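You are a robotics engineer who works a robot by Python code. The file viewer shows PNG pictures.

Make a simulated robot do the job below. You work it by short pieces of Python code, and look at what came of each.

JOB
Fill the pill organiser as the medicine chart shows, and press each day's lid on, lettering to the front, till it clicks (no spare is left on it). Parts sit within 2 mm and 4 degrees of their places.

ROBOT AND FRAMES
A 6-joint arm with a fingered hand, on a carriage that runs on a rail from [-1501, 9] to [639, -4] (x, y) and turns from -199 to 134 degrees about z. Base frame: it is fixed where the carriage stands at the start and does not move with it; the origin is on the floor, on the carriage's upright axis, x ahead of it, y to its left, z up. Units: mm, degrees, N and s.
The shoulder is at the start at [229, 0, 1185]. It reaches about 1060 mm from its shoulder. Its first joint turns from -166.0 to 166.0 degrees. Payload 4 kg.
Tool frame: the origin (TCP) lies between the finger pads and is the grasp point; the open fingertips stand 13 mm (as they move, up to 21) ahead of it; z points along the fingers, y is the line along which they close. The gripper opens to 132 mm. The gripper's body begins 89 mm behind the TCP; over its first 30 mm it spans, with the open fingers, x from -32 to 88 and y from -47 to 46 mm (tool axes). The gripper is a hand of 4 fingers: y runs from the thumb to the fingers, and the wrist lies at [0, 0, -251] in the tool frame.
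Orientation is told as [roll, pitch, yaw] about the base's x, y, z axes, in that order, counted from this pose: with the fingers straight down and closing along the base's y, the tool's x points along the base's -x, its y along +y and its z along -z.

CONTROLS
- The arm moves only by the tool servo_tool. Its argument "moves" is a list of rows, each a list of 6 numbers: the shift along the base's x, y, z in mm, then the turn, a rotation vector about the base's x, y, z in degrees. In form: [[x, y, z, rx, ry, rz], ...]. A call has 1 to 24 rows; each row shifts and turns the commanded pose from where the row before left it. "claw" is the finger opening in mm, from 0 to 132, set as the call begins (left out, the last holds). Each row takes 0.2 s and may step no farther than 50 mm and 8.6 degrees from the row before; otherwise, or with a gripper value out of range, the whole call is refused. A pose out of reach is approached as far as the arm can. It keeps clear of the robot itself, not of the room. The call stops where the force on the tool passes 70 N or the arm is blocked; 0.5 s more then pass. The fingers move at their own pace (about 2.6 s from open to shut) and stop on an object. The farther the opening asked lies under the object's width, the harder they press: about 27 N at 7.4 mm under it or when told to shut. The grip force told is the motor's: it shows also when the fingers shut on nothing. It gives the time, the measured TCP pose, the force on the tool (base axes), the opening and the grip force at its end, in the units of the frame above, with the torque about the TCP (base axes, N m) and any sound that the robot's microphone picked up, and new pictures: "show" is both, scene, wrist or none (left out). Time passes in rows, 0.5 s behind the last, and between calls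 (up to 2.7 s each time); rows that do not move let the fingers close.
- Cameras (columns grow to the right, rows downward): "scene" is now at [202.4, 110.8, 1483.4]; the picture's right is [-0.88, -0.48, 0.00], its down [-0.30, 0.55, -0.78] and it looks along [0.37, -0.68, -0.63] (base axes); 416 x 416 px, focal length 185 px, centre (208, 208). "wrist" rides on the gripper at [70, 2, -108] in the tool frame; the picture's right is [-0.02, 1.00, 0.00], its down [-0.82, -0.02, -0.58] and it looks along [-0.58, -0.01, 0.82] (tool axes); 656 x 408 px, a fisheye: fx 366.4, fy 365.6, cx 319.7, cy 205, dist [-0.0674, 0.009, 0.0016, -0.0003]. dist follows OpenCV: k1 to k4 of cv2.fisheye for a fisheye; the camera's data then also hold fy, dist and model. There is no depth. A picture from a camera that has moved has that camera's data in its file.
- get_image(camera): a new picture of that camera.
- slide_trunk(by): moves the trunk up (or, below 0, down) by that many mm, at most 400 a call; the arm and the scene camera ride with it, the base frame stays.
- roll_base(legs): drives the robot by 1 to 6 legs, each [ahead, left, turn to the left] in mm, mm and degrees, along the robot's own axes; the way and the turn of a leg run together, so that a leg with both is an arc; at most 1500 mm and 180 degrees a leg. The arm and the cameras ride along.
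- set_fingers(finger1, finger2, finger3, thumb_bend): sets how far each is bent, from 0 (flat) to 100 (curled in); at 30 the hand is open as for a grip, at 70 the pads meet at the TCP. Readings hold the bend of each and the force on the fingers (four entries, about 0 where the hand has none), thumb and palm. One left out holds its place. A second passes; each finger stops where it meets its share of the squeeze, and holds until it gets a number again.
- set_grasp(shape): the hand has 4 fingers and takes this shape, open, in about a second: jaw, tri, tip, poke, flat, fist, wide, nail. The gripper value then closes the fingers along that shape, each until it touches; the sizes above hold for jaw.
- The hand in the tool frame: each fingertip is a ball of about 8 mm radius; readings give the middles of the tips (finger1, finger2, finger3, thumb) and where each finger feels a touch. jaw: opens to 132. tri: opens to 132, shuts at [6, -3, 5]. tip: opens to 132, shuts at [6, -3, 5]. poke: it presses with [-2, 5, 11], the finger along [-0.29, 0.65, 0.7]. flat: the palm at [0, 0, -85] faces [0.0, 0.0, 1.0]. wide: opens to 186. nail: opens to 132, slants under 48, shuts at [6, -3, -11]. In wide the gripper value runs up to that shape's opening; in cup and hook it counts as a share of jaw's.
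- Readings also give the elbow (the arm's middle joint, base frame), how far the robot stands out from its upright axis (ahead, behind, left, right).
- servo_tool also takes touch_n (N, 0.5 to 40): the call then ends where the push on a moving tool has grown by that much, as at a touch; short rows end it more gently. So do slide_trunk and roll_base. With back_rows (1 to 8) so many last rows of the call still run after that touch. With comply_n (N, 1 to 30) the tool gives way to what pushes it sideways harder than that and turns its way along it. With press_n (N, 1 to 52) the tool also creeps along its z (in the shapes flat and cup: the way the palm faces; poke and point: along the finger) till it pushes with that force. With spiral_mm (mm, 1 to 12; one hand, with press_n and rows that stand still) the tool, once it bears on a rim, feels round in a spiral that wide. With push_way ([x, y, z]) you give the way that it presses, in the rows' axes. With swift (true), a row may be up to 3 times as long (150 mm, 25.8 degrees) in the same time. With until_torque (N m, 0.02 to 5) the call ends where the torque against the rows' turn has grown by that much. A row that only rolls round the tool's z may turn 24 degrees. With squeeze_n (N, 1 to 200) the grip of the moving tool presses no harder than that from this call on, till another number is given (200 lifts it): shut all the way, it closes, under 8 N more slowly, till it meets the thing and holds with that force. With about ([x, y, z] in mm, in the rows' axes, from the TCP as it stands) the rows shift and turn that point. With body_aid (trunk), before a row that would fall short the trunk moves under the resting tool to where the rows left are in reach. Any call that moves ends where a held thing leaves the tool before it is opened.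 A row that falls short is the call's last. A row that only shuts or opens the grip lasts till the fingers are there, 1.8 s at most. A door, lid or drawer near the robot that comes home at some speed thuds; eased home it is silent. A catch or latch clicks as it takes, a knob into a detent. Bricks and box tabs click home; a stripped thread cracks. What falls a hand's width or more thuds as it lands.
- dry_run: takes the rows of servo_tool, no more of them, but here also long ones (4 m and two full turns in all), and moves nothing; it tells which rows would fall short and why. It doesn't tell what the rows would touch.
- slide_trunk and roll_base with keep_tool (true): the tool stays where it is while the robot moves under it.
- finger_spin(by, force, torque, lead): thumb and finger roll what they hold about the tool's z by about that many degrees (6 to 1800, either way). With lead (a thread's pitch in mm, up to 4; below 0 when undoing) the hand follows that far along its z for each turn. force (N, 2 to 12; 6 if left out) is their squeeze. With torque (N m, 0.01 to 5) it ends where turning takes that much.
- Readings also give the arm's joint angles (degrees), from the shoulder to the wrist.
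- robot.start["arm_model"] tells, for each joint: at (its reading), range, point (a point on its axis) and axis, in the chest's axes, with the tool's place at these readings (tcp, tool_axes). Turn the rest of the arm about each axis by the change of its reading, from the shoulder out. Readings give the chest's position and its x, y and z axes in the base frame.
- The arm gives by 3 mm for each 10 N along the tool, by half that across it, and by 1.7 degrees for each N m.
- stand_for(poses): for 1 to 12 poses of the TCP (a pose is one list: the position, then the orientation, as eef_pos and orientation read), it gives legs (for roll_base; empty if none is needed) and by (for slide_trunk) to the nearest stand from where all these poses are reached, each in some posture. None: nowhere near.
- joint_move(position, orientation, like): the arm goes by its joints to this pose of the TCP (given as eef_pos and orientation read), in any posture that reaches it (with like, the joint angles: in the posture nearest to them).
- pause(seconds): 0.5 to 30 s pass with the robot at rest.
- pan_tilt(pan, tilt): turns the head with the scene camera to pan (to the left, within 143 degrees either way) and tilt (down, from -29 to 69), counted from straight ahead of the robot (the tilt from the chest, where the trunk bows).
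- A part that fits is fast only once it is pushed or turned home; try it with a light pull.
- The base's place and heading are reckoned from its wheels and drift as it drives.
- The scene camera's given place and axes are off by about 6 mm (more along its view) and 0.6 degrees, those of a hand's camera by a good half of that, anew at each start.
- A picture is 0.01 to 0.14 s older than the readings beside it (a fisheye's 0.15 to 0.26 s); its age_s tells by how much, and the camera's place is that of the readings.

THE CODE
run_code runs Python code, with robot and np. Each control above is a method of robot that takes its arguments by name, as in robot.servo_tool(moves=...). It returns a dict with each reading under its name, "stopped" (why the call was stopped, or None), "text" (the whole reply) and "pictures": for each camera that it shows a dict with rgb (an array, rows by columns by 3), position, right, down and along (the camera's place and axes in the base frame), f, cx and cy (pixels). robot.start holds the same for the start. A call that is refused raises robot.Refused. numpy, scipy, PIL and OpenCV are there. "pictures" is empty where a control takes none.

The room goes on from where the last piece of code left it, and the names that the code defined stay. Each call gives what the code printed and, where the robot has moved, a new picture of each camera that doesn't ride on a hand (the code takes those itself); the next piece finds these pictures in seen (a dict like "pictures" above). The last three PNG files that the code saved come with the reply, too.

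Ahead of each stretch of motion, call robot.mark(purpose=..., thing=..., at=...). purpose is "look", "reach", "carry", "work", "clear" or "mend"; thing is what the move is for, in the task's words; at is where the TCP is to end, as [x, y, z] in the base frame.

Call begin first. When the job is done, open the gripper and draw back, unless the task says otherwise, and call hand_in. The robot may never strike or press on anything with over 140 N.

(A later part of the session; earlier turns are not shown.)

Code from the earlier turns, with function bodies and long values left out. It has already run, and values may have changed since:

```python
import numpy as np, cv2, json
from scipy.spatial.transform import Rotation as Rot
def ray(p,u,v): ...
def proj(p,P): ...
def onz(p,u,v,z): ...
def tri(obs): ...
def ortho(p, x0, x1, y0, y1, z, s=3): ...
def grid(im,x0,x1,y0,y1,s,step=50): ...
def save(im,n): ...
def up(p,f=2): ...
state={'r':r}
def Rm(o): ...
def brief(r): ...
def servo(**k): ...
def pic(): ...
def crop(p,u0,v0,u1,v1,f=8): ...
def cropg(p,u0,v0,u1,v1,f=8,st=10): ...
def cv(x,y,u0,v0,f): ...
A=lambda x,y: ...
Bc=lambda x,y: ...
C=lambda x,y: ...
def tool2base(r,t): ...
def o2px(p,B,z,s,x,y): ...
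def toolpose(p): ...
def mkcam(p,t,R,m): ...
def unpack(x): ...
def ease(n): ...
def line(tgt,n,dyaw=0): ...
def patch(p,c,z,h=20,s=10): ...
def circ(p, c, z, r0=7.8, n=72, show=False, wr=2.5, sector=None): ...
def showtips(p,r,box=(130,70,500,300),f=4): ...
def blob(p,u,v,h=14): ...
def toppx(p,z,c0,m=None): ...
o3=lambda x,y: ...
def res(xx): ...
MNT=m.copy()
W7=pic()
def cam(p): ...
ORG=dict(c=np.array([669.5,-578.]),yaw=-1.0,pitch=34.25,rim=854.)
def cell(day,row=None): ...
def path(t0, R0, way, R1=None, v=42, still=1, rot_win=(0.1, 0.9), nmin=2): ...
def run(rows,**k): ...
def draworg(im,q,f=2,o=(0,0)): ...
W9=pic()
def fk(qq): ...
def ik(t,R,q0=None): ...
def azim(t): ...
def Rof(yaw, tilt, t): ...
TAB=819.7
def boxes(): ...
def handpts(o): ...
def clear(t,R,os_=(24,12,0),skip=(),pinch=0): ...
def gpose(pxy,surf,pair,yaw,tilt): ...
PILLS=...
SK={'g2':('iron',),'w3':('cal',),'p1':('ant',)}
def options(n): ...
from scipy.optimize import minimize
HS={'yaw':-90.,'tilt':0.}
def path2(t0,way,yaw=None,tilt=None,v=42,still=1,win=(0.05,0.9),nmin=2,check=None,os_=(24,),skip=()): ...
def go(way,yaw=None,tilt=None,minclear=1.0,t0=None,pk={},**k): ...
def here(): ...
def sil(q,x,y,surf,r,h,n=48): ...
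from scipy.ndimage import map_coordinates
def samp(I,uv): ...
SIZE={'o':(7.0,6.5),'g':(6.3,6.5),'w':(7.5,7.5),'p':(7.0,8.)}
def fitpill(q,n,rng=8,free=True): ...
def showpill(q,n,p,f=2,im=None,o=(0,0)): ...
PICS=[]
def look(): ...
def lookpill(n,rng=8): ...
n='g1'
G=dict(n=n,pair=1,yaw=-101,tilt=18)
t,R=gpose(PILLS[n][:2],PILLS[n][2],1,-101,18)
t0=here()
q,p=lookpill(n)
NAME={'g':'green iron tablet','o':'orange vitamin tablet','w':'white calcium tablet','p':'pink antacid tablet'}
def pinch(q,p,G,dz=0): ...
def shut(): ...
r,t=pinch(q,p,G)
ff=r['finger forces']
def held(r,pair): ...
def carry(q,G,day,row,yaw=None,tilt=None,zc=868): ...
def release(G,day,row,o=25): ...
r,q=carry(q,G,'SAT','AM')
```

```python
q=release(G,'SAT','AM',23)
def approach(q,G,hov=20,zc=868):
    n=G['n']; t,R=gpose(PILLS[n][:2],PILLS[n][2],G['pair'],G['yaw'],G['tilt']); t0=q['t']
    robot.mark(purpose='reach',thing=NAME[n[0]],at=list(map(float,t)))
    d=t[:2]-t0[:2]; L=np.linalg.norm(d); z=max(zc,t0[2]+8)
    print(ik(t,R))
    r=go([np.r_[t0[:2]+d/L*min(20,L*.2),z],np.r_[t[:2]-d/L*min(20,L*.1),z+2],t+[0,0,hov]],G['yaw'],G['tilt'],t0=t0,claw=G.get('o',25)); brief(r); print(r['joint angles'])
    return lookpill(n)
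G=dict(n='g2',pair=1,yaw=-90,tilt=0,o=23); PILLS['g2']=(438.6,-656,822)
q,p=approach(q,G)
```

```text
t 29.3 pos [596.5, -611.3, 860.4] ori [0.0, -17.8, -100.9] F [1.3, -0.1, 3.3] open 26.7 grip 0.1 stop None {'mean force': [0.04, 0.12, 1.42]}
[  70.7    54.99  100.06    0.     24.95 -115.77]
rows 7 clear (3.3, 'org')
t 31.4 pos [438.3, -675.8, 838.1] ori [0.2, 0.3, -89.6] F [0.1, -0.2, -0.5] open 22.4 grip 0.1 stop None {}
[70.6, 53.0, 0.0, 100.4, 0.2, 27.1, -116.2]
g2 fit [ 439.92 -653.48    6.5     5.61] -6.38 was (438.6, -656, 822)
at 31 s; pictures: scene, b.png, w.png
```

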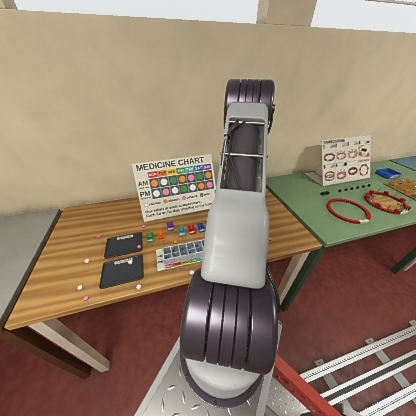

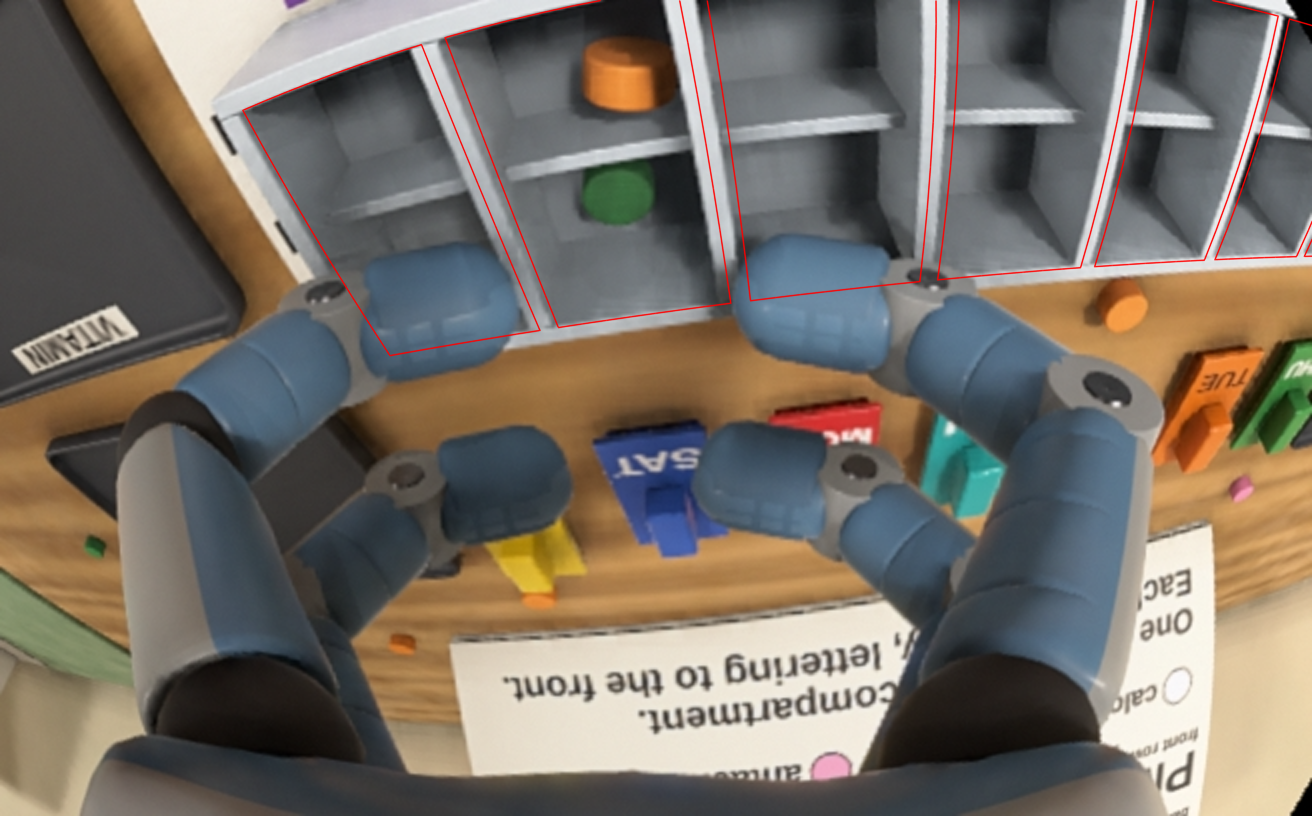

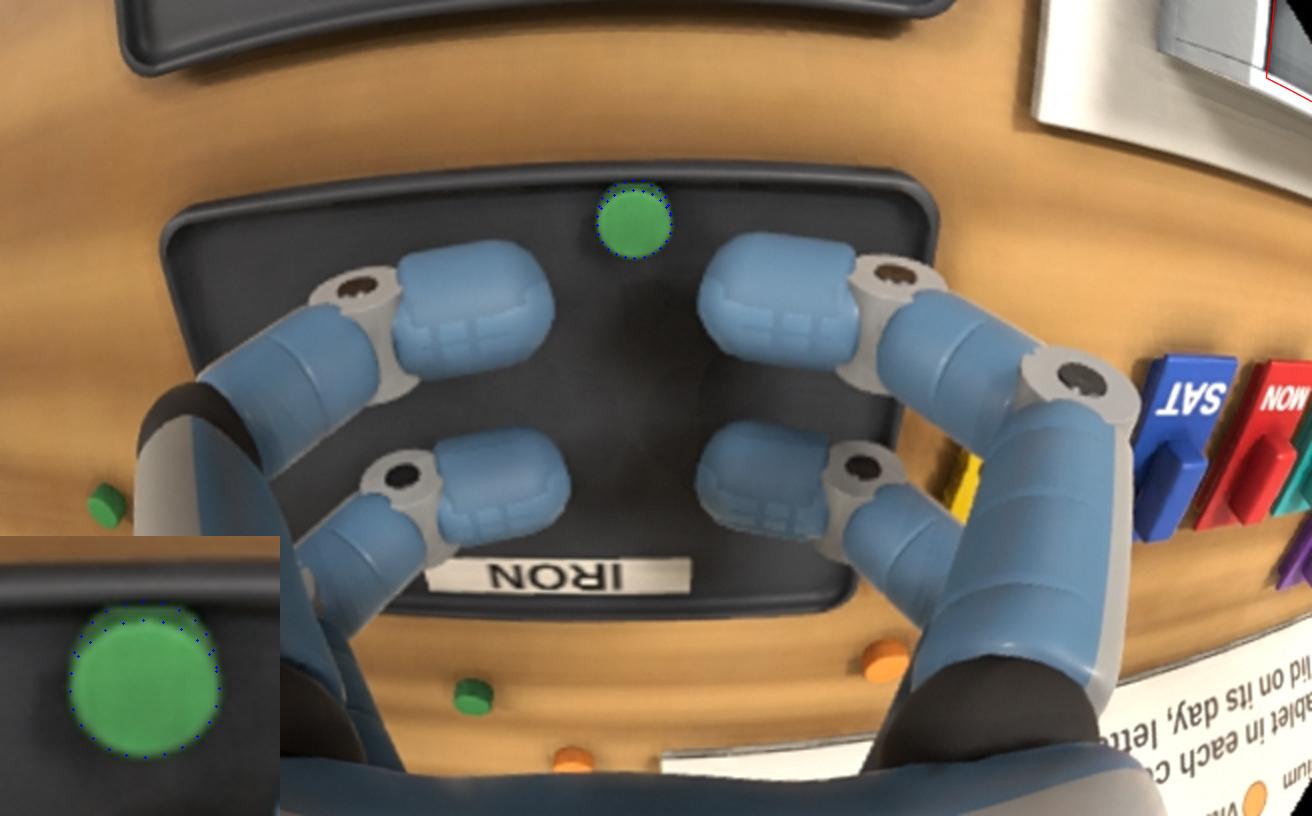

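```python
save(cropg(q,260,60,380,150,10,5),'a.png')
for v in (80,83,88,91.5):
    print(v,[onz(q,316,v,z) for z in (826.5,)])
print(q['t'])
for nn in ('g3','g4','o3'): print(nn,fitpill(q,nn))
```

```text
80 [array([ 439.89, -641.97,  826.5 ])]
83 [array([ 439.87, -643.07,  826.5 ])]
88 [array([ 439.84, -644.9 ,  826.5 ])]
91.5 [array([ 439.82, -646.2 ,  826.5 ])]
[ 438.67 -675.3   837.78]
g3 (array([ 278.07, -728.35,    6.22,    6.91]), np.float64(-6.057967886971846))
g4 (array([ 384.81, -809.1 ,    6.16,    6.92]), np.float64(-6.092447730101637))
o3 (array([ 516.19, -794.59,    7.39,    6.84]), np.float64(-5.263091623379446))
at 31 s; pictures: a.png
```

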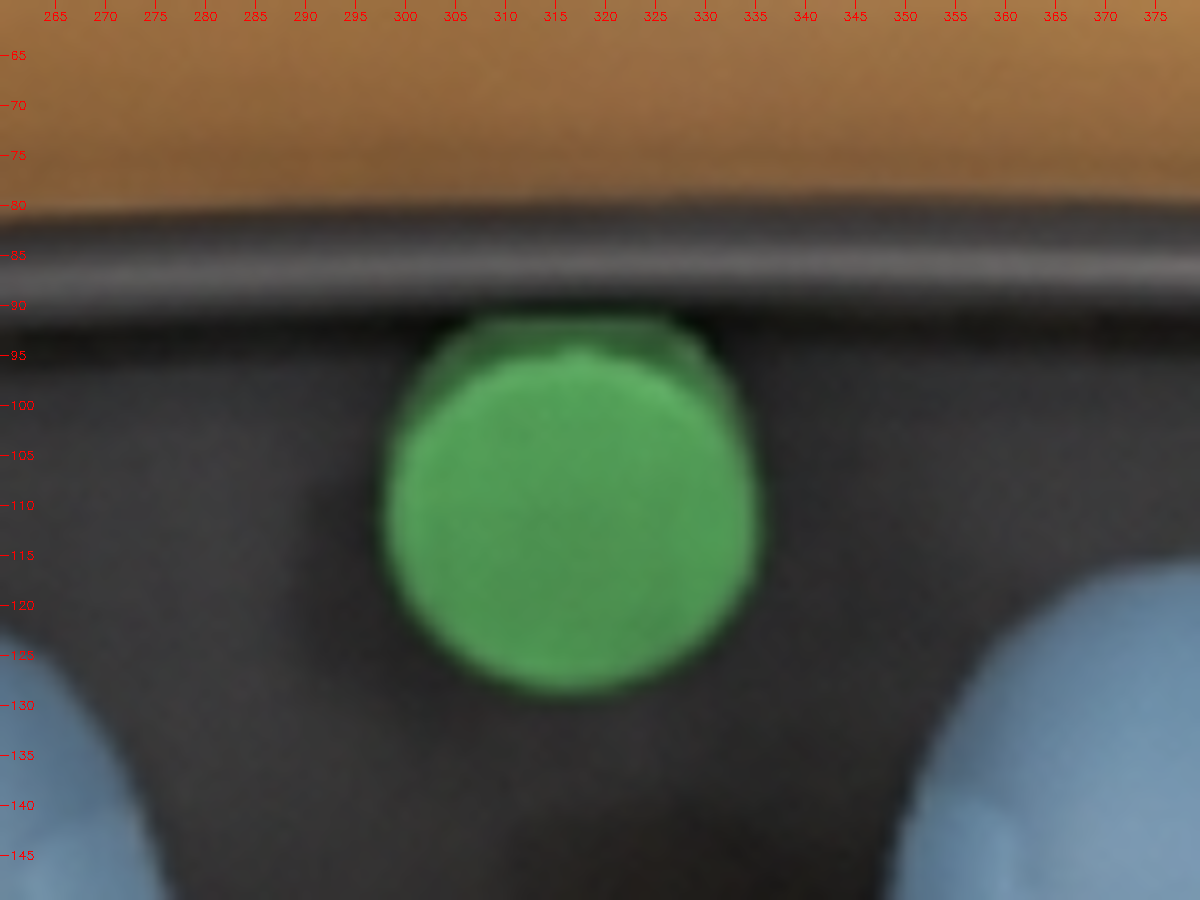

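```python
p[1]=-654.6
r,t=pinch(q,p,G); print(t)
if r['stopped'] and r['eef_pos'][2]<821.3: r=shut()
q=look(); save(up(q),'w.png'); print(q['t'])
```

```text
step [  1.25   2.7  -18.28] clear (1.4, 'ironrim2')
t 33.1 pos [438.4, -672.0, 820.8] ori [0.2, 0.3, -89.6] F [0.5, -0.2, 0.6] open 22.5 grip 0.2 stop stopped in row 6: the force on the tool changed by as much as was asked; the commanded pose now lies on the row's line, as far along as the tool got {}
[0.0, 0.3, 0.5, 0.1, 0.0, 0.1] [None, [-21.0, 15.4, -2.7], [-19.1, -18.2, -3.6], None]
[ 439.92 -672.6   819.5 ]
t 35.2 pos [438.4, -672.1, 820.4] ori [0.4, 0.4, -89.7] F [-0.2, 0.0, 2.8] open 4.3 grip 5.0 stop None {}
[5.0, 0.0, 0.0, 0.0, 4.9, 0.0] [[19.8, 6.2, -7.9], None, None, [19.9, -7.5, -9.6]] [[17.8, 11.0, -11.0], [-17.5, 6.0, -11.4], [-17.7, -6.1, -11.5], [17.8, -11.9, -10.5]]
[ 439.33 -672.13  820.71]
at 35 s; pictures: scene, w.png
```

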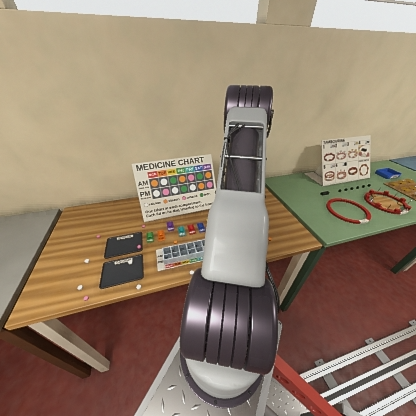

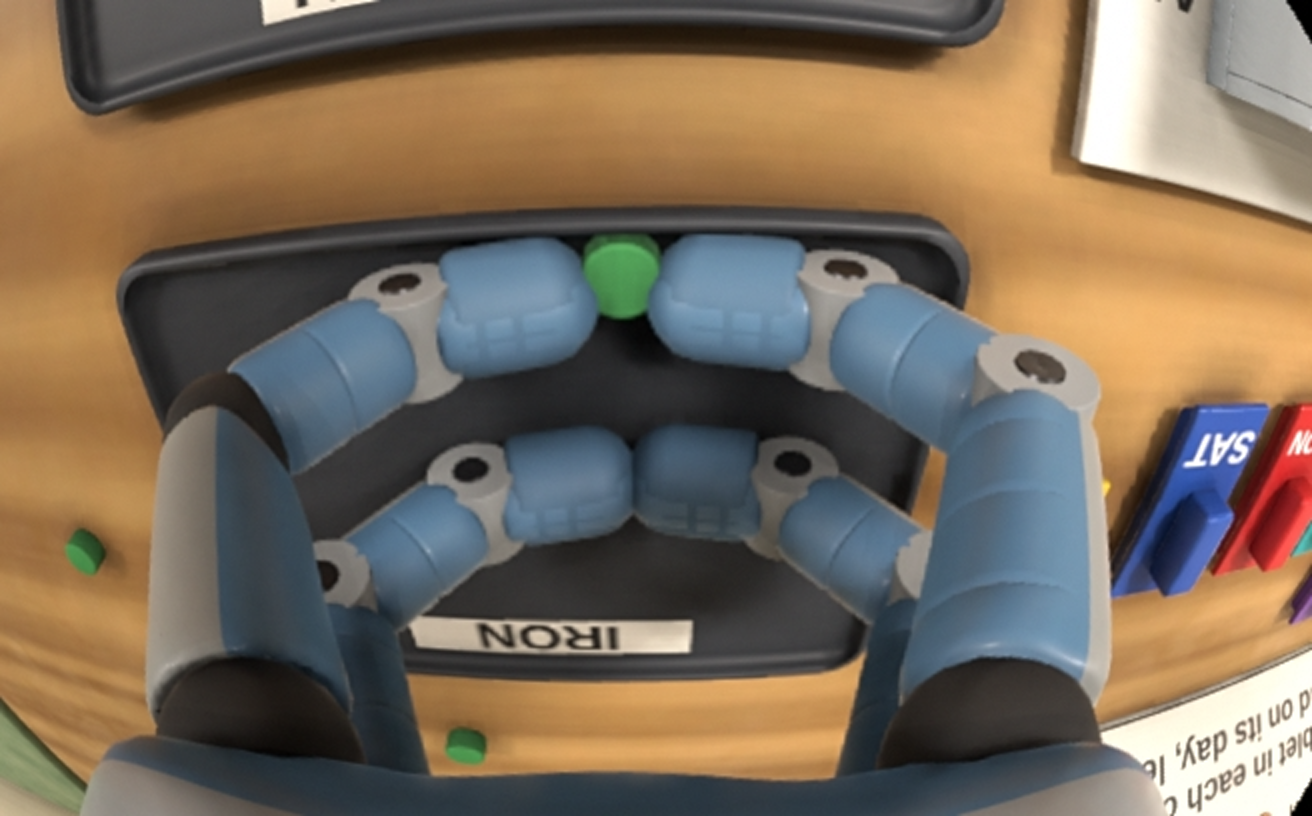

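```python
for k_ in ('w3','p1'): PILLS[k_]=(*PILLS[k_][:2],823.2)
PILLS['g3']=(278,-728.3,TAB); PILLS['g4']=(384.8,-809,TAB); PILLS['o3']=(516,-794.6,TAB); PILLS['w1']=(688,-478.7,TAB); PILLS['o4']=(295.4,-550,TAB)
def carry(q,G,day,row,yaw=None,tilt=None,zc=868):
    n=G['n']; c=cell(day,row); yaw=HS['yaw'] if yaw is None else yaw; tilt=HS['tilt'] if tilt is None else tilt
    tc=state['r'].get('touch'); a,b=(tc[0],tc[3]) if G['pair']==1 else (tc[1],tc[2]); G['px']=(a[0]+b[0])/2
    T,R=gpose(c,ORG['rim']+3,G['pair'],yaw,tilt); T[:2]-=(R@[G['px']-18*G['pair'],0,0])[:2]; t0=q['t']
    robot.mark(purpose='carry',thing=NAME[n[0]]+' to %s %s'%(day,row),at=list(map(float,T)))
    z=max(T[2]+10,zc); d=T[:2]-t0[:2]; L=np.linalg.norm(d)
    t1=t0+[0,0,12]
    rows,info=path2(t1,[np.r_[t0[:2]+d/L*max(0,min(40,(L-150)*.3)),z+min(L*.04,12)],np.r_[T[:2]-d/L*min(L*.15,20),z],T],yaw,tilt,os_=(12,0),win=(.15,.9),skip=SK.get(n,()))
    print('rows',info['n'],'clear',info['clear'],ik(T,R)); assert info['clear'][0]>0.5
    r=run([[0,0,4,0,0,0],[0,0,8,0,0,0]]+rows); HS['yaw']=yaw; HS['tilt']=tilt
    brief(r); print(r['finger forces'],r.get('touch'),r['joint angles'])
    q=look(); tip=q['t']+q['R']@[G['px'],0,-11]; e=orgcheck(q); print('tip',tip,'cell',c,'held',held(r,G['pair']),'org shift',e)
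    G['ok']=held(r,G['pair']) and np.abs(tip[:2]-c).max()<3 and np.abs(e[:2]).max()<2.2 and e[2]>15
    save(draworg(up(q),q),'a.png'); return r,q
def handmask(q):
    hsv=cv2.cvtColor(q['rgb'],cv2.COLOR_RGB2HSV); m=np.zeros(hsv.shape[:2],np.uint8)
    ft=state['r']['fingertips']; q0=mkcam(q,np.zeros(3),np.eye(3),MNT)
    for f in ft:
        sx=np.sign(f[0]); sy=np.sign(f[1]) if abs(f[1])>1 else 1; yt=abs(f[1]); dz=f[2]+11
        ch=np.array([f,[18*sx,sy*(yt+19),-19.5+dz],[18*sx,sy*(yt+36),-47+dz*.5],[18*sx,sy*40,-95]]) if dz<6 else np.array([f,[18*sx,sy*(yt+6),f[2]-21],[18*sx,sy*(yt+18),f[2]-50],[18*sx,sy*40,-95]])
        for a,b,r_ in zip(ch[:-1],ch[1:],(11.5,12.5,15)):
            for u in np.linspace(0,1,10):
                P=a+(b-a)*u; uv=proj(q0,P); cv2.circle(m,(int(uv[0]),int(uv[1])),int(r_/np.linalg.norm(P-q0['position'])*385),1,-1)
    m[366:]=1; return m
def orgcheck(q,rng=8):
    # shift of the rim's top (bright) against the model
    g=q['rgb'].astype(np.float32).mean(-1,keepdims=True); m=handmask(q); a=np.radians(ORG['yaw']); R2=np.array([[np.cos(a),-np.sin(a)],[np.sin(a),np.cos(a)]])
    A_=[];N_=[]
    for i in range(7):
        cx=(3-i)*ORG['pitch']
        for s in (-1,1):
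            for y in np.linspace(-26,26,14): A_.append((cx+s*15.4,y)); N_.append((s,0))
            for x in np.linspace(-12,12,8): A_.append((cx+x,s*29.3)); N_.append((0,s))
    A_=np.array(A_)@R2.T+ORG['c']; N_=np.array(N_)@R2.T; Z=np.full(len(A_),ORG['rim'])
    def sc(dx,dy):
        u1=proj(q,np.c_[A_+[dx,dy]+N_*.9,Z]); u0=proj(q,np.c_[A_+[dx,dy]-N_*.9,Z]); ok=(u1[:,0]>2)&(u1[:,0]<653)&(u1[:,1]>2)&(u1[:,1]<405)
        ok[ok]=m[u1[ok,1].astype(int),u1[ok,0].astype(int)]==0
        return np.clip(samp(g,u1[ok])-samp(g,u0[ok]),-60,60).mean() if ok.sum()>20 else 0
    b=max((sc(x,y),x,y) for x in np.arange(-rng,rng+.1,1) for y in np.arange(-rng,rng+.1,1))
    b=max((sc(b[1]+x,b[2]+y),b[1]+x,b[2]+y) for x in np.arange(-.75,.8,.25) for y in np.arange(-.75,.8,.25))
    return np.array([b[1],b[2],b[0]])
def release(G,day,row,o=17):
    robot.mark(purpose='clear',thing=NAME[G['n'][0]]+' in %s %s'%(day,row),at=list(map(float,state['r']['eef_pos'])))
    r=servo(moves=[[0]*6],claw=o); brief(r); q=look(); save(draworg(up(q),q),'b.png'); return q
r,q=carry(q,G,'THU','PM')
if G['ok']: q=release(G,'THU','PM',16)
```

```text
rows 9 clear (3.0, 'org') [ 46.92  42.5  127.96   0.03   9.55 -92.02]
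t 38.1 pos [670.5, -581.9, 853.5] ori [0.3, 0.3, -89.7] F [-0.8, 0.0, -1.0] open 4.2 grip 3.6 stop None {}
[2.9, 0.1, 0.0, 0.0, 3.0, 0.0] [[20.4, 4.5, -10.3], None, None, [20.0, -7.0, -10.8]] [46.8, 42.8, 0.0, 127.8, 1.4, 9.8, -93.5]
tip [ 670.7  -562.05  863.92] cell [ 669.77 -562.7 ] held True org shift [-1.    1.5  50.13]
t 39.6 pos [670.3, -581.9, 853.5] ori [0.3, 0.3, -89.7] F [0.3, 0.6, 0.5] open 15.0 grip 0.1 stop None {'mean force': [0.01, 0.01, 0.33]}
at 40 s; pictures: scene, a.png, b.png
```

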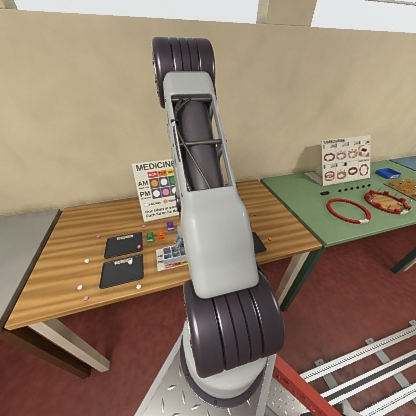

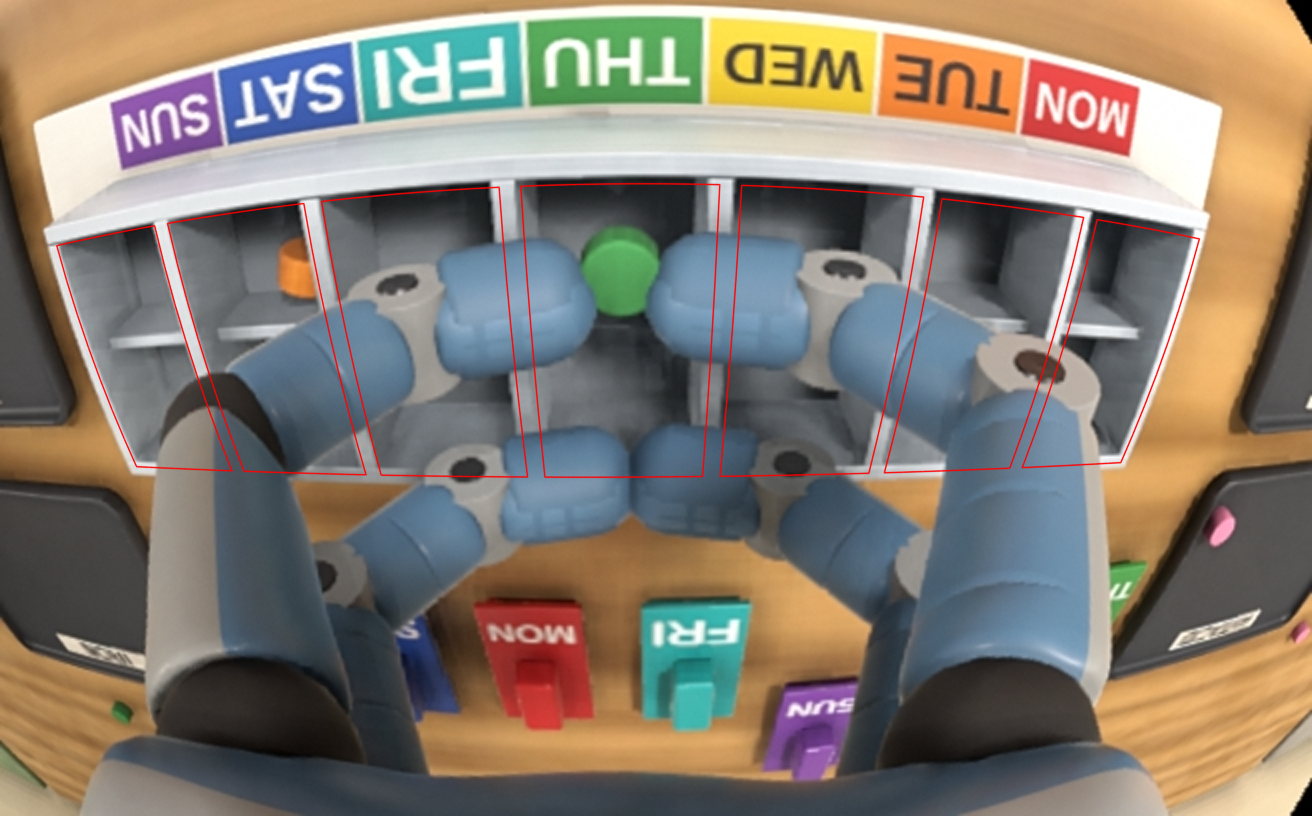

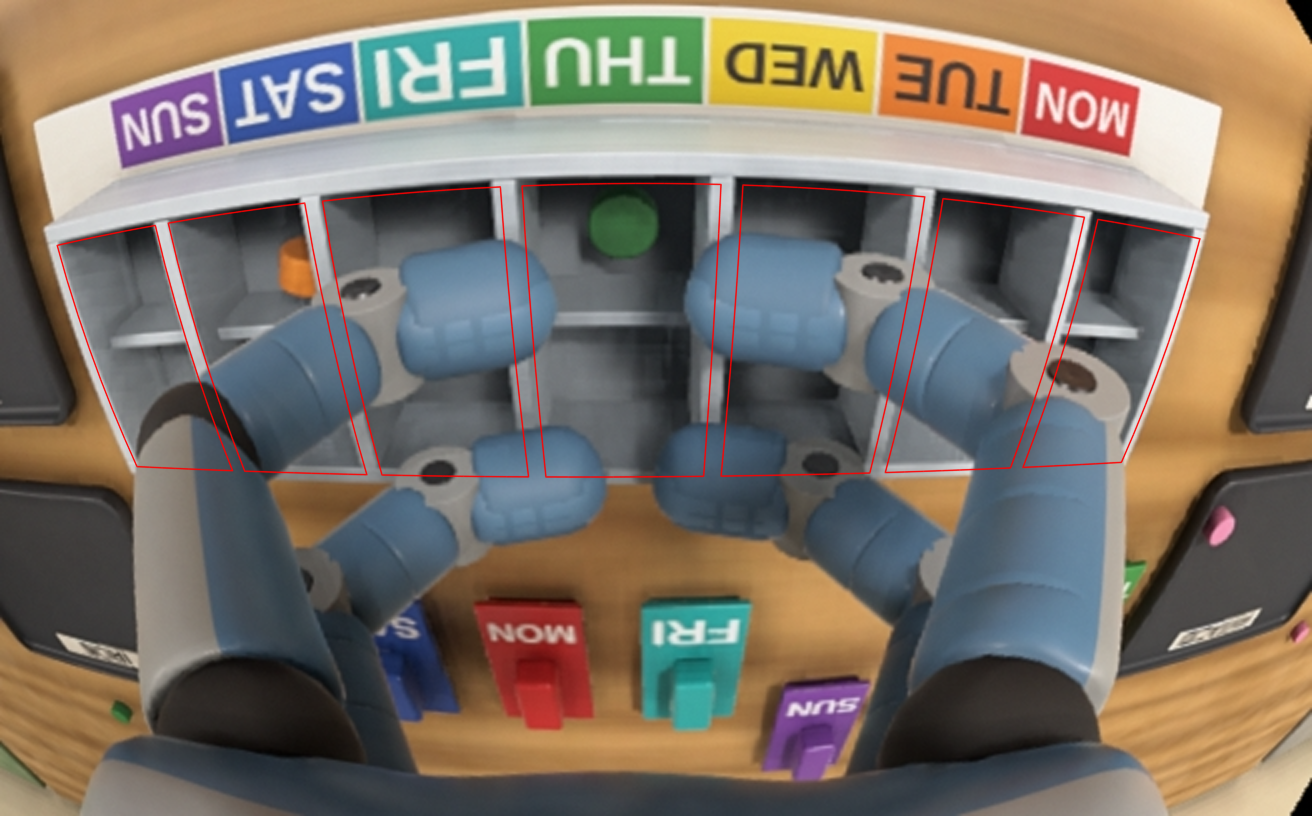

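```python
for pr,tl in ((1,5),(1,7),(-1,0)):
    t,R=gpose(PILLS['w1'][:2],TAB,pr,-90,tl); print(pr,tl,ik(t,R),ik(t+[0,0,50],R),clear(t,R))
G=dict(n='w1',pair=1,yaw=-90,tilt=5,o=26)
t,R=gpose(PILLS['w1'][:2],TAB,1,-90,5)
if max(ik(t,R)[2],ik(t+[0,0,50],R)[2])<146:
    robot.mark(purpose='reach',thing=NAME['w'],at=list(map(float,t)))
    r=go([q['t']+[2,10,12],[t[0],t[1]-4,866],t+[0,0,20]],-90,5,t0=q['t'],claw=26); brief(r); print(r['joint angles'])
    q,p=lookpill('w1')
```

```text
1 5 [ 44.29  46.63 143.24  -0.03 -14.87 -89.33] [ 44.29  37.44 145.43  -0.06  -7.87 -89.3 ] (3.0, 'plate')
1 7 [ 44.29  46.79 144.47  -0.03 -18.26 -89.33] [ 44.29  37.42 146.71  -0.05 -11.13 -89.31] (4.1, 'plate')
-1 0 [ 44.21  46.99 145.41  -0.02 -12.4  -89.26] [ 44.21  37.46 147.7   -0.04  -5.16 -89.24] (35.1, 'plate')
rows 4 clear (4.4, 'org')
t 41.1 pos [687.2, -497.4, 838.5] ori [0.4, -4.5, -89.8] F [-0.2, 0.2, -0.2] open 25.2 grip 0.0 stop None {}
[44.5, 43.0, 0.0, 144.0, -1.9, -11.6, -87.9]
w1 fit [ 689.2  -478.22    7.83    6.55] -6.45 was (688, -478.7, 819.7)
at 41 s; pictures: scene, w.png
```

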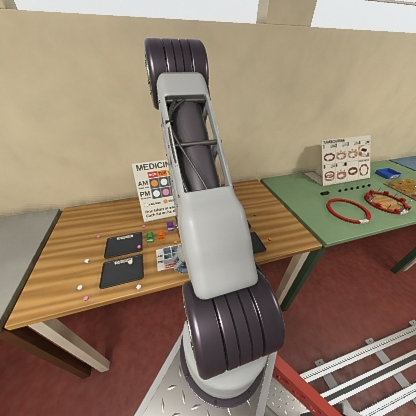

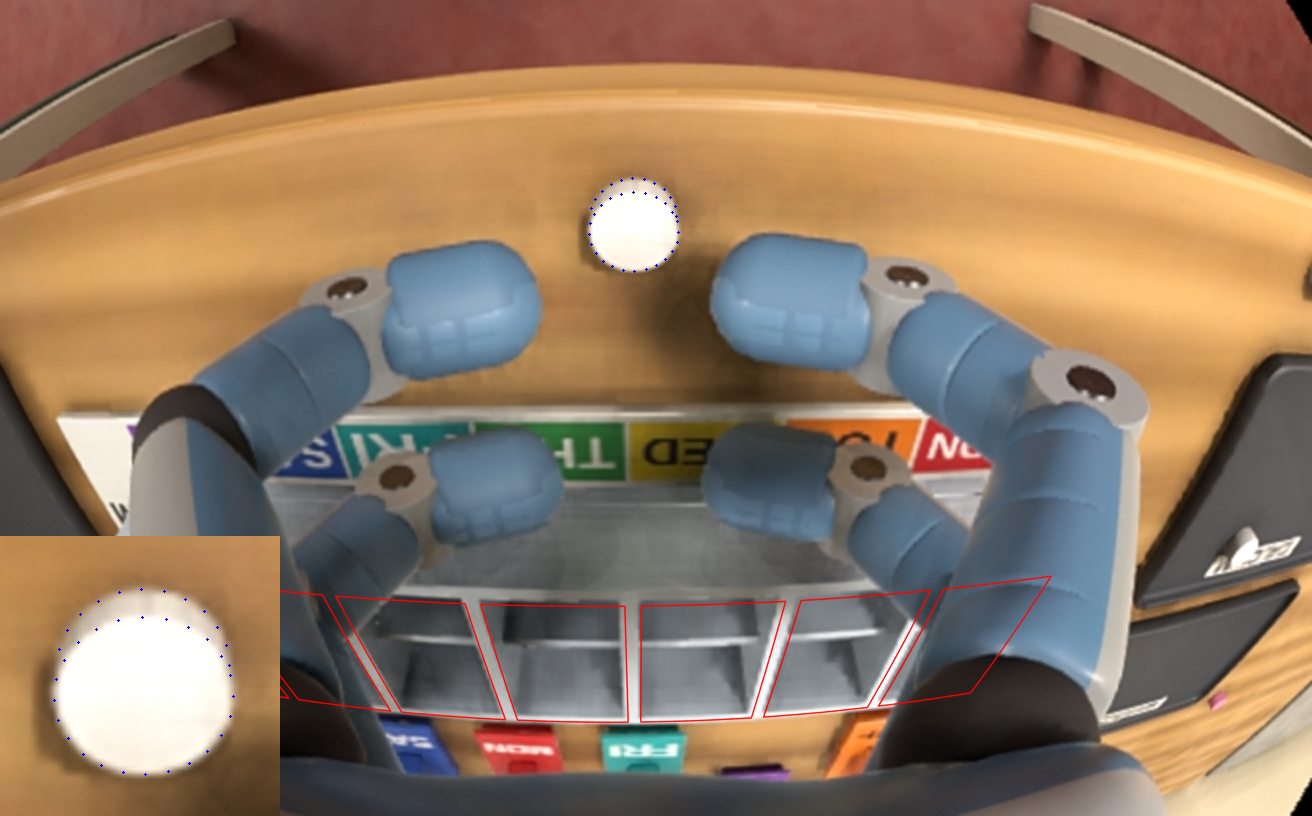

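```python
SIZE['w']=(7.8,6.6); SIZE['g']=(6.2,6.6); SIZE['o']=(7.1,6.6); SIZE['p']=(7.1,6.6)
DONE={('SAT','PM'):'o',('SAT','AM'):'g',('THU','PM'):'g'}
def job(q,p,G,day,row,**k):
    r,t=pinch(q,p,G)
    if not r['stopped'] or r['eef_pos'][2]>t[2]+2.6:
        q=look(); save(up(q),'a.png'); print('CHECK touch',t); return q,False
    r=shut(); q=look()
    if not held(r,G['pair']):
        save(up(q),'a.png'); print('CHECK grip'); return q,False
    r,q=carry(q,G,day,row,**k)
    if not G['ok']: print('CHECK carry'); return q,False
    q=release(G,day,row,18 if G['n'][0]=='w' else 17); DONE[(day,row)]=G['n'][0]; return q,True
q,ok=job(q,p,G,'FRI','PM',tilt=0)
if ok:
    G=dict(n='o4',pair=1,yaw=-125,tilt=0,o=25); q,p=approach(q,G)
```

```text
step [  1.28   0.47 -19.28] clear (3.3, 'plate')
t 42.8 pos [689.3, -497.4, 819.4] ori [0.4, -4.6, -89.8] F [-0.4, -0.2, 1.0] open 25.8 grip 0.0 stop stopped in row 6: the force on the tool changed by as much as was asked; the commanded pose now lies on the row's line, as far along as the tool got {}
[0.1, 0.5, 0.6, 0.0, 0.1, 0.0] [None, [-22.6, 16.3, -2.2], [-21.7, -15.9, -2.3], None]
t 44.4 pos [689.3, -497.3, 820.6] ori [0.4, -4.5, -89.8] F [0.2, -0.2, 1.5] open 5.5 grip 4.8 stop None {}
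[4.6, 0.0, 0.0, 0.0, 4.9, 0.1] [[20.3, 7.6, -7.9], None, None, [20.0, -8.1, -8.0]] [[18.2, 12.7, -10.4], [-18.1, 5.8, -10.0], [-18.3, -5.4, -11.9], [18.6, -13.5, -10.9]]
rows 6 clear (3.0, 'org') [ 51.6   42.59 127.58   0.01   9.83 -96.68]
t 46.4 pos [634.8, -581.7, 854.5] ori [0.1, 0.1, -89.8] F [0.0, -1.3, -0.5] open 5.2 grip 5.3 stop None {}
[3.5, 0.0, 0.0, 0.0, 3.6, 0.1] [[20.1, 6.8, -7.8], None, None, [19.3, -8.7, -8.1]] [51.5, 42.6, 0.0, 127.7, -0.2, 9.8, -96.6]
tip [ 634.77 -561.02  864.79] cell [ 635.52 -562.1 ] held True org shift [-6.5  -0.25 33.33]
CHECK carry
at 46 s; pictures: scene, a.png
```

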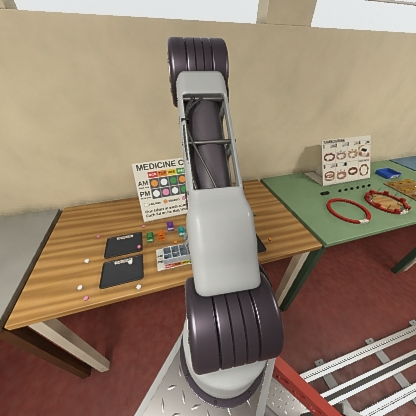

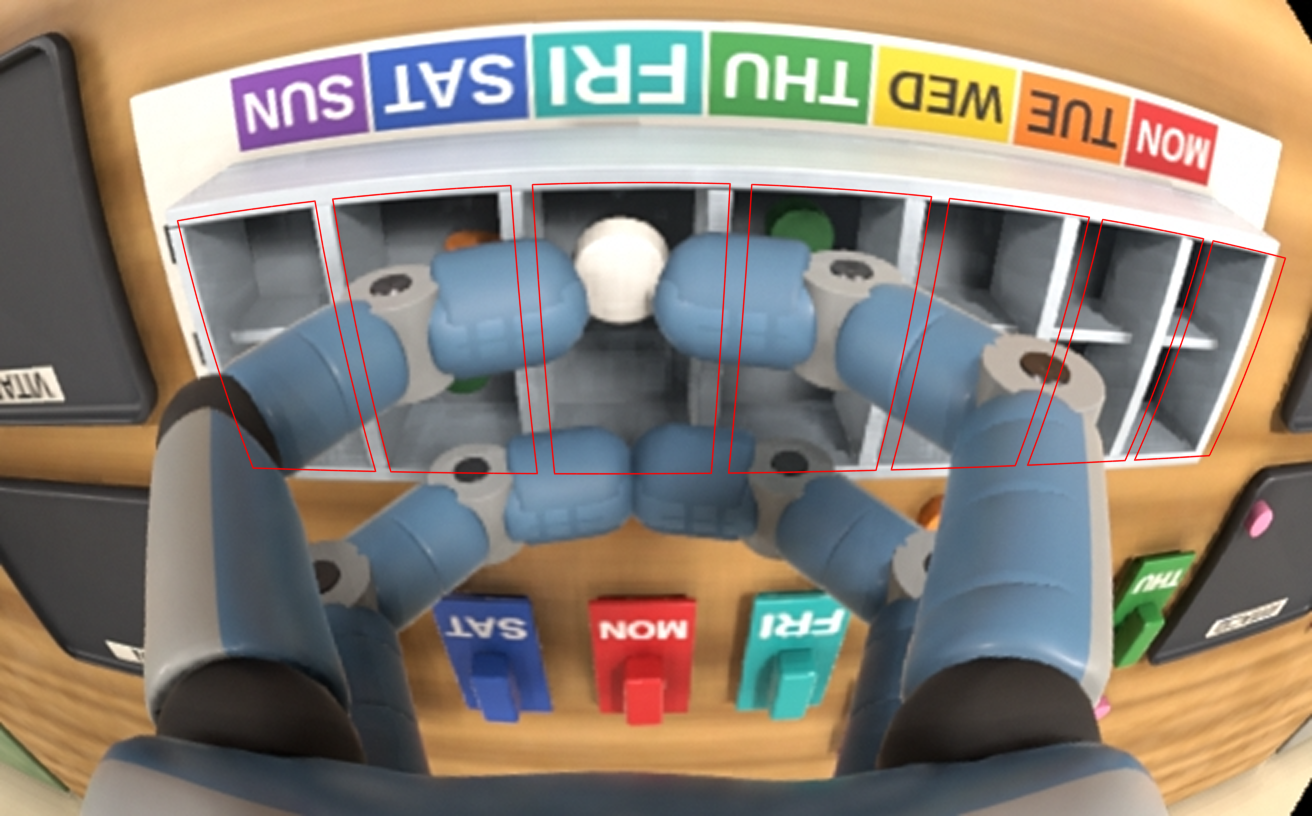

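```python
q=look(); print(PICS[-1]['age_s'],q['t'],orgcheck(q))
if np.abs(orgcheck(q)[:2]).max()>2.2:
    r=robot.pause(seconds=0.5); state['r']=r; brief(r); q=look(); print(q['t'],orgcheck(q))
save(draworg(up(q),q),'a.png')
```

```text
0.214 [ 634.85 -581.17  853.78] [-6.5  -0.25 33.81]
t 46.9 pos [634.8, -581.6, 854.6] ori [0.0, 0.0, -89.9] F [0.7, -1.0, 0.7] open 5.2 grip 5.0 stop None {'mean force': [-0.07, -0.27, -0.25]}
[ 634.84 -581.06  853.89] [-1.25  1.75 54.06]
at 47 s; pictures: scene, a.png
```

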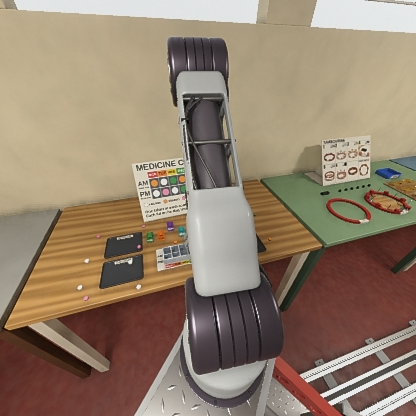

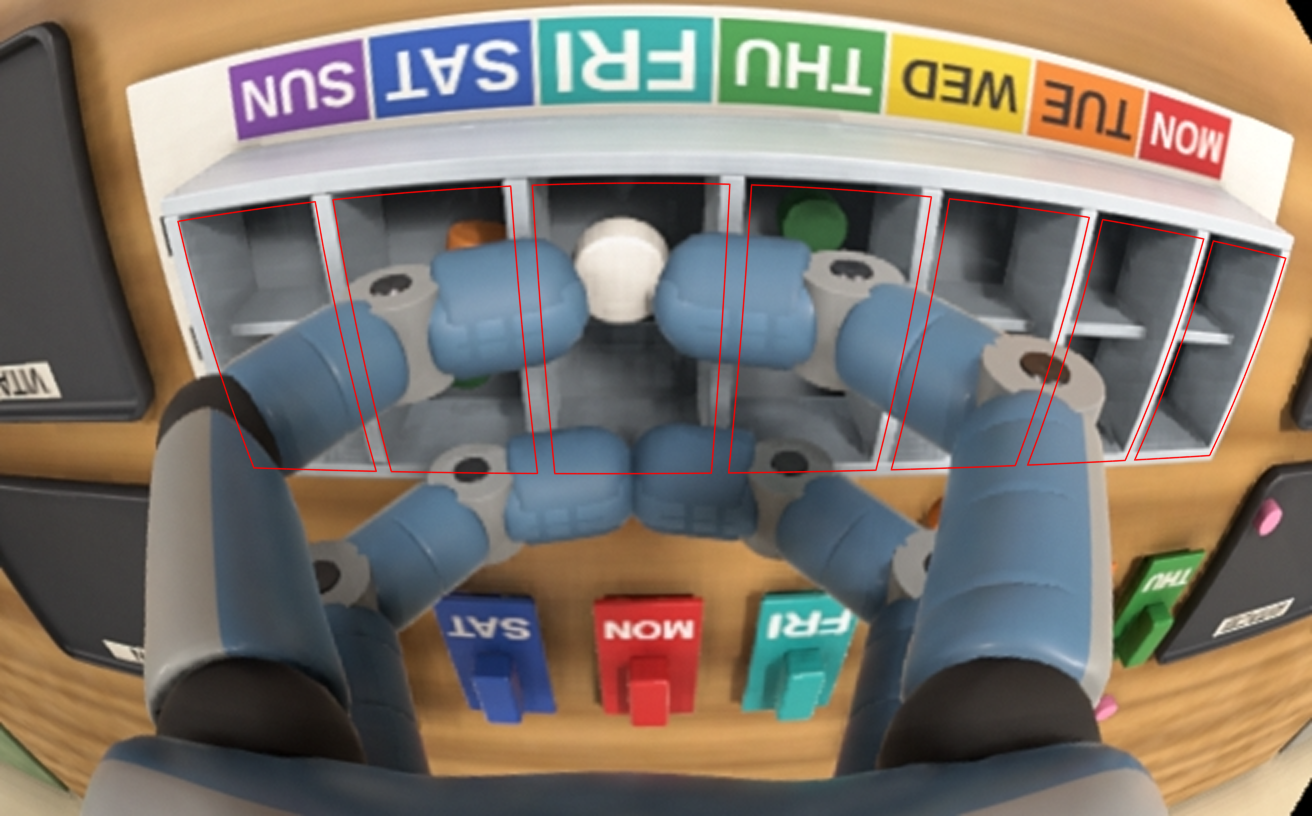

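```python
ORG['c']=np.array([668.6,-576.6])
path2.__defaults__=(None,None,42,2,(0.05,0.9),2,None,(24,),())
q=release(G,'FRI','PM',18); DONE[('FRI','PM')]='w'
G=dict(n='o4',pair=1,yaw=-125,tilt=0,o=25); q,p=approach(q,G)
```

```text
t 48.3 pos [634.9, -581.5, 854.6] ori [0.0, 0.0, -89.9] F [1.3, -0.1, -0.3] open 18.3 grip 0.1 stop None {'mean force': [0.08, -0.13, 0.08]}
[ 89.9   55.24 100.02   0.    24.74 -99.97]
rows 12 clear (4.1, 'org')
t 51.2 pos [284.6, -565.5, 837.4] ori [0.1, 0.3, -124.9] F [-0.1, 0.0, 0.2] open 24.6 grip 0.1 stop None {'mean force': [-0.48, 0.27, -0.1]}
[89.8, 53.0, 0.0, 100.6, 0.2, 26.6, -100.1]
o4 fit [ 289.27 -549.1     7.28    6.26] -4.43 was (295.4, -550, 819.7)
at 51 s; pictures: scene, b.png, w.png
```

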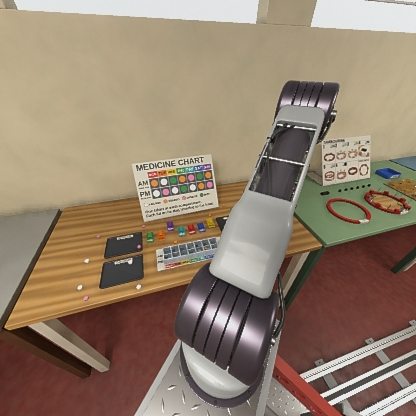

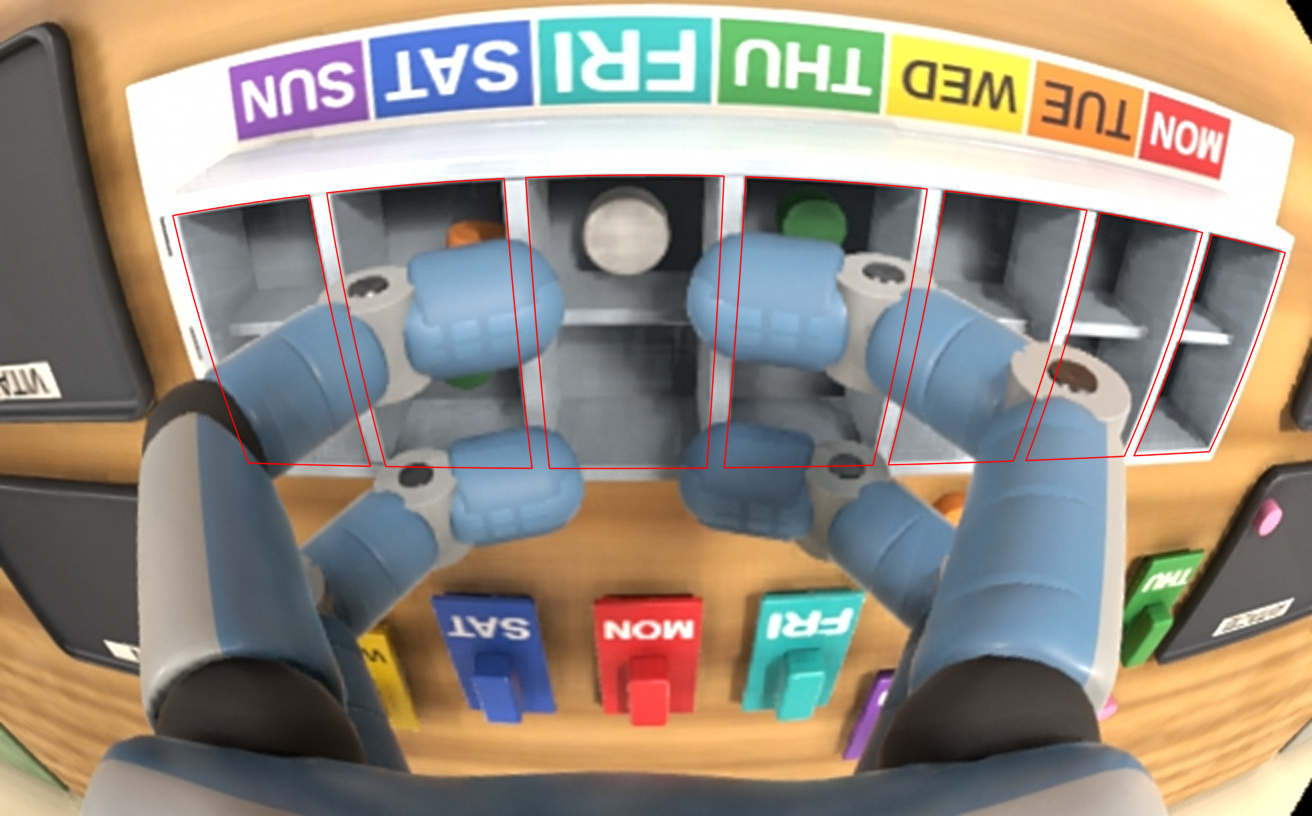

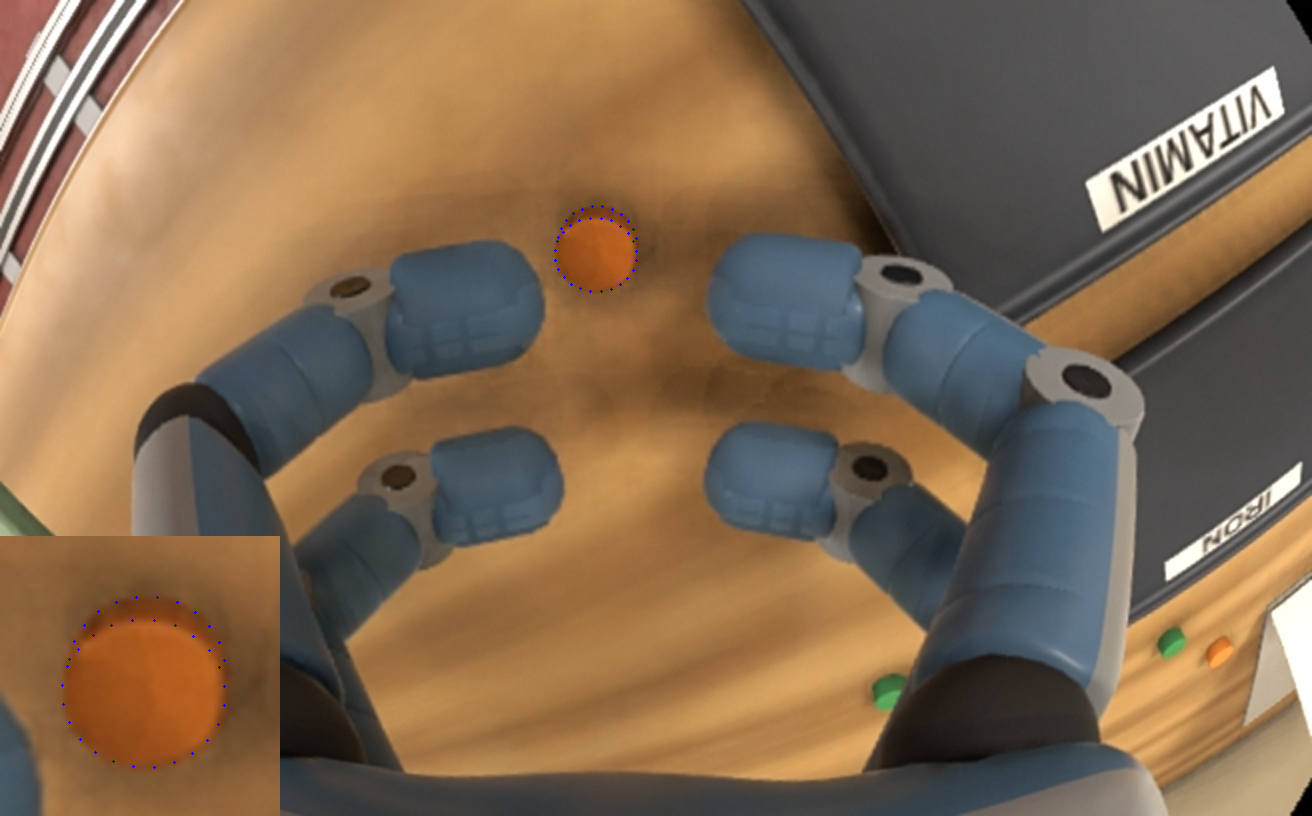

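```python
_pinch=pinch
def pinch(q,p,G):
    p=np.array(p,float); p[:2]+=(q['R']@[1.0,0,0])[:2]; return _pinch(q,p,G)
q,ok=job(q,p,G,'SUN','AM',yaw=-105)
if ok:
    PILLS['g3']=(275,-728.3,TAB); G=dict(n='g3',pair=1,yaw=-115,tilt=0,o=23); q,p=approach(q,G)
```

```text
step [ -5.41   2.22 -19.84] clear (9.2, 'vitrim1')
t 53.1 pos [278.6, -562.7, 816.8] ori [0.1, 0.3, -124.9] F [0.5, -0.1, 0.8] open 24.9 grip 0.0 stop stopped in row 6: the force on the tool changed by as much as was asked; the commanded pose now lies on the row's line, as far along as the tool got {}
[0.1, 0.1, 1.1, 0.0, 0.0, 0.1] [None, None, [-19.1, -16.5, -2.5], None]
t 54.8 pos [281.0, -562.5, 817.5] ori [0.1, 0.3, -124.9] F [0.2, 0.5, 1.7] open 5.8 grip 5.4 stop None {}
[4.7, 0.0, 0.1, 0.0, 5.0, 0.0] [[18.1, 7.0, -10.6], None, None, [19.7, -9.6, -10.1]] [[18.7, 12.1, -11.2], [-18.1, 7.8, -11.0], [-17.6, -5.1, -12.0], [18.3, -14.0, -11.1]]
rows 10 clear (3.0, 'org') [ 60.51  44.44 120.76   0.01  14.81 -90.59]
t 57.8 pos [560.6, -608.1, 852.6] ori [0.3, 0.2, -105.0] F [-0.3, 0.6, 1.0] open 5.0 grip 4.9 stop None {'mean force': [-0.24, 0.47, -0.13]}
[4.6, 0.0, 0.1, 0.0, 4.5, 0.0] [[17.4, 5.8, -11.3], None, None, [18.6, -8.2, -11.0]] [60.5, 44.6, 0.0, 120.6, 1.0, 14.8, -91.6]
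tip [ 564.99 -589.78  863.42] cell [ 565.6 -590.1] held True org shift [-1.    2.25 50.06]
CHECK carry
at 58 s; pictures: scene, a.png
```

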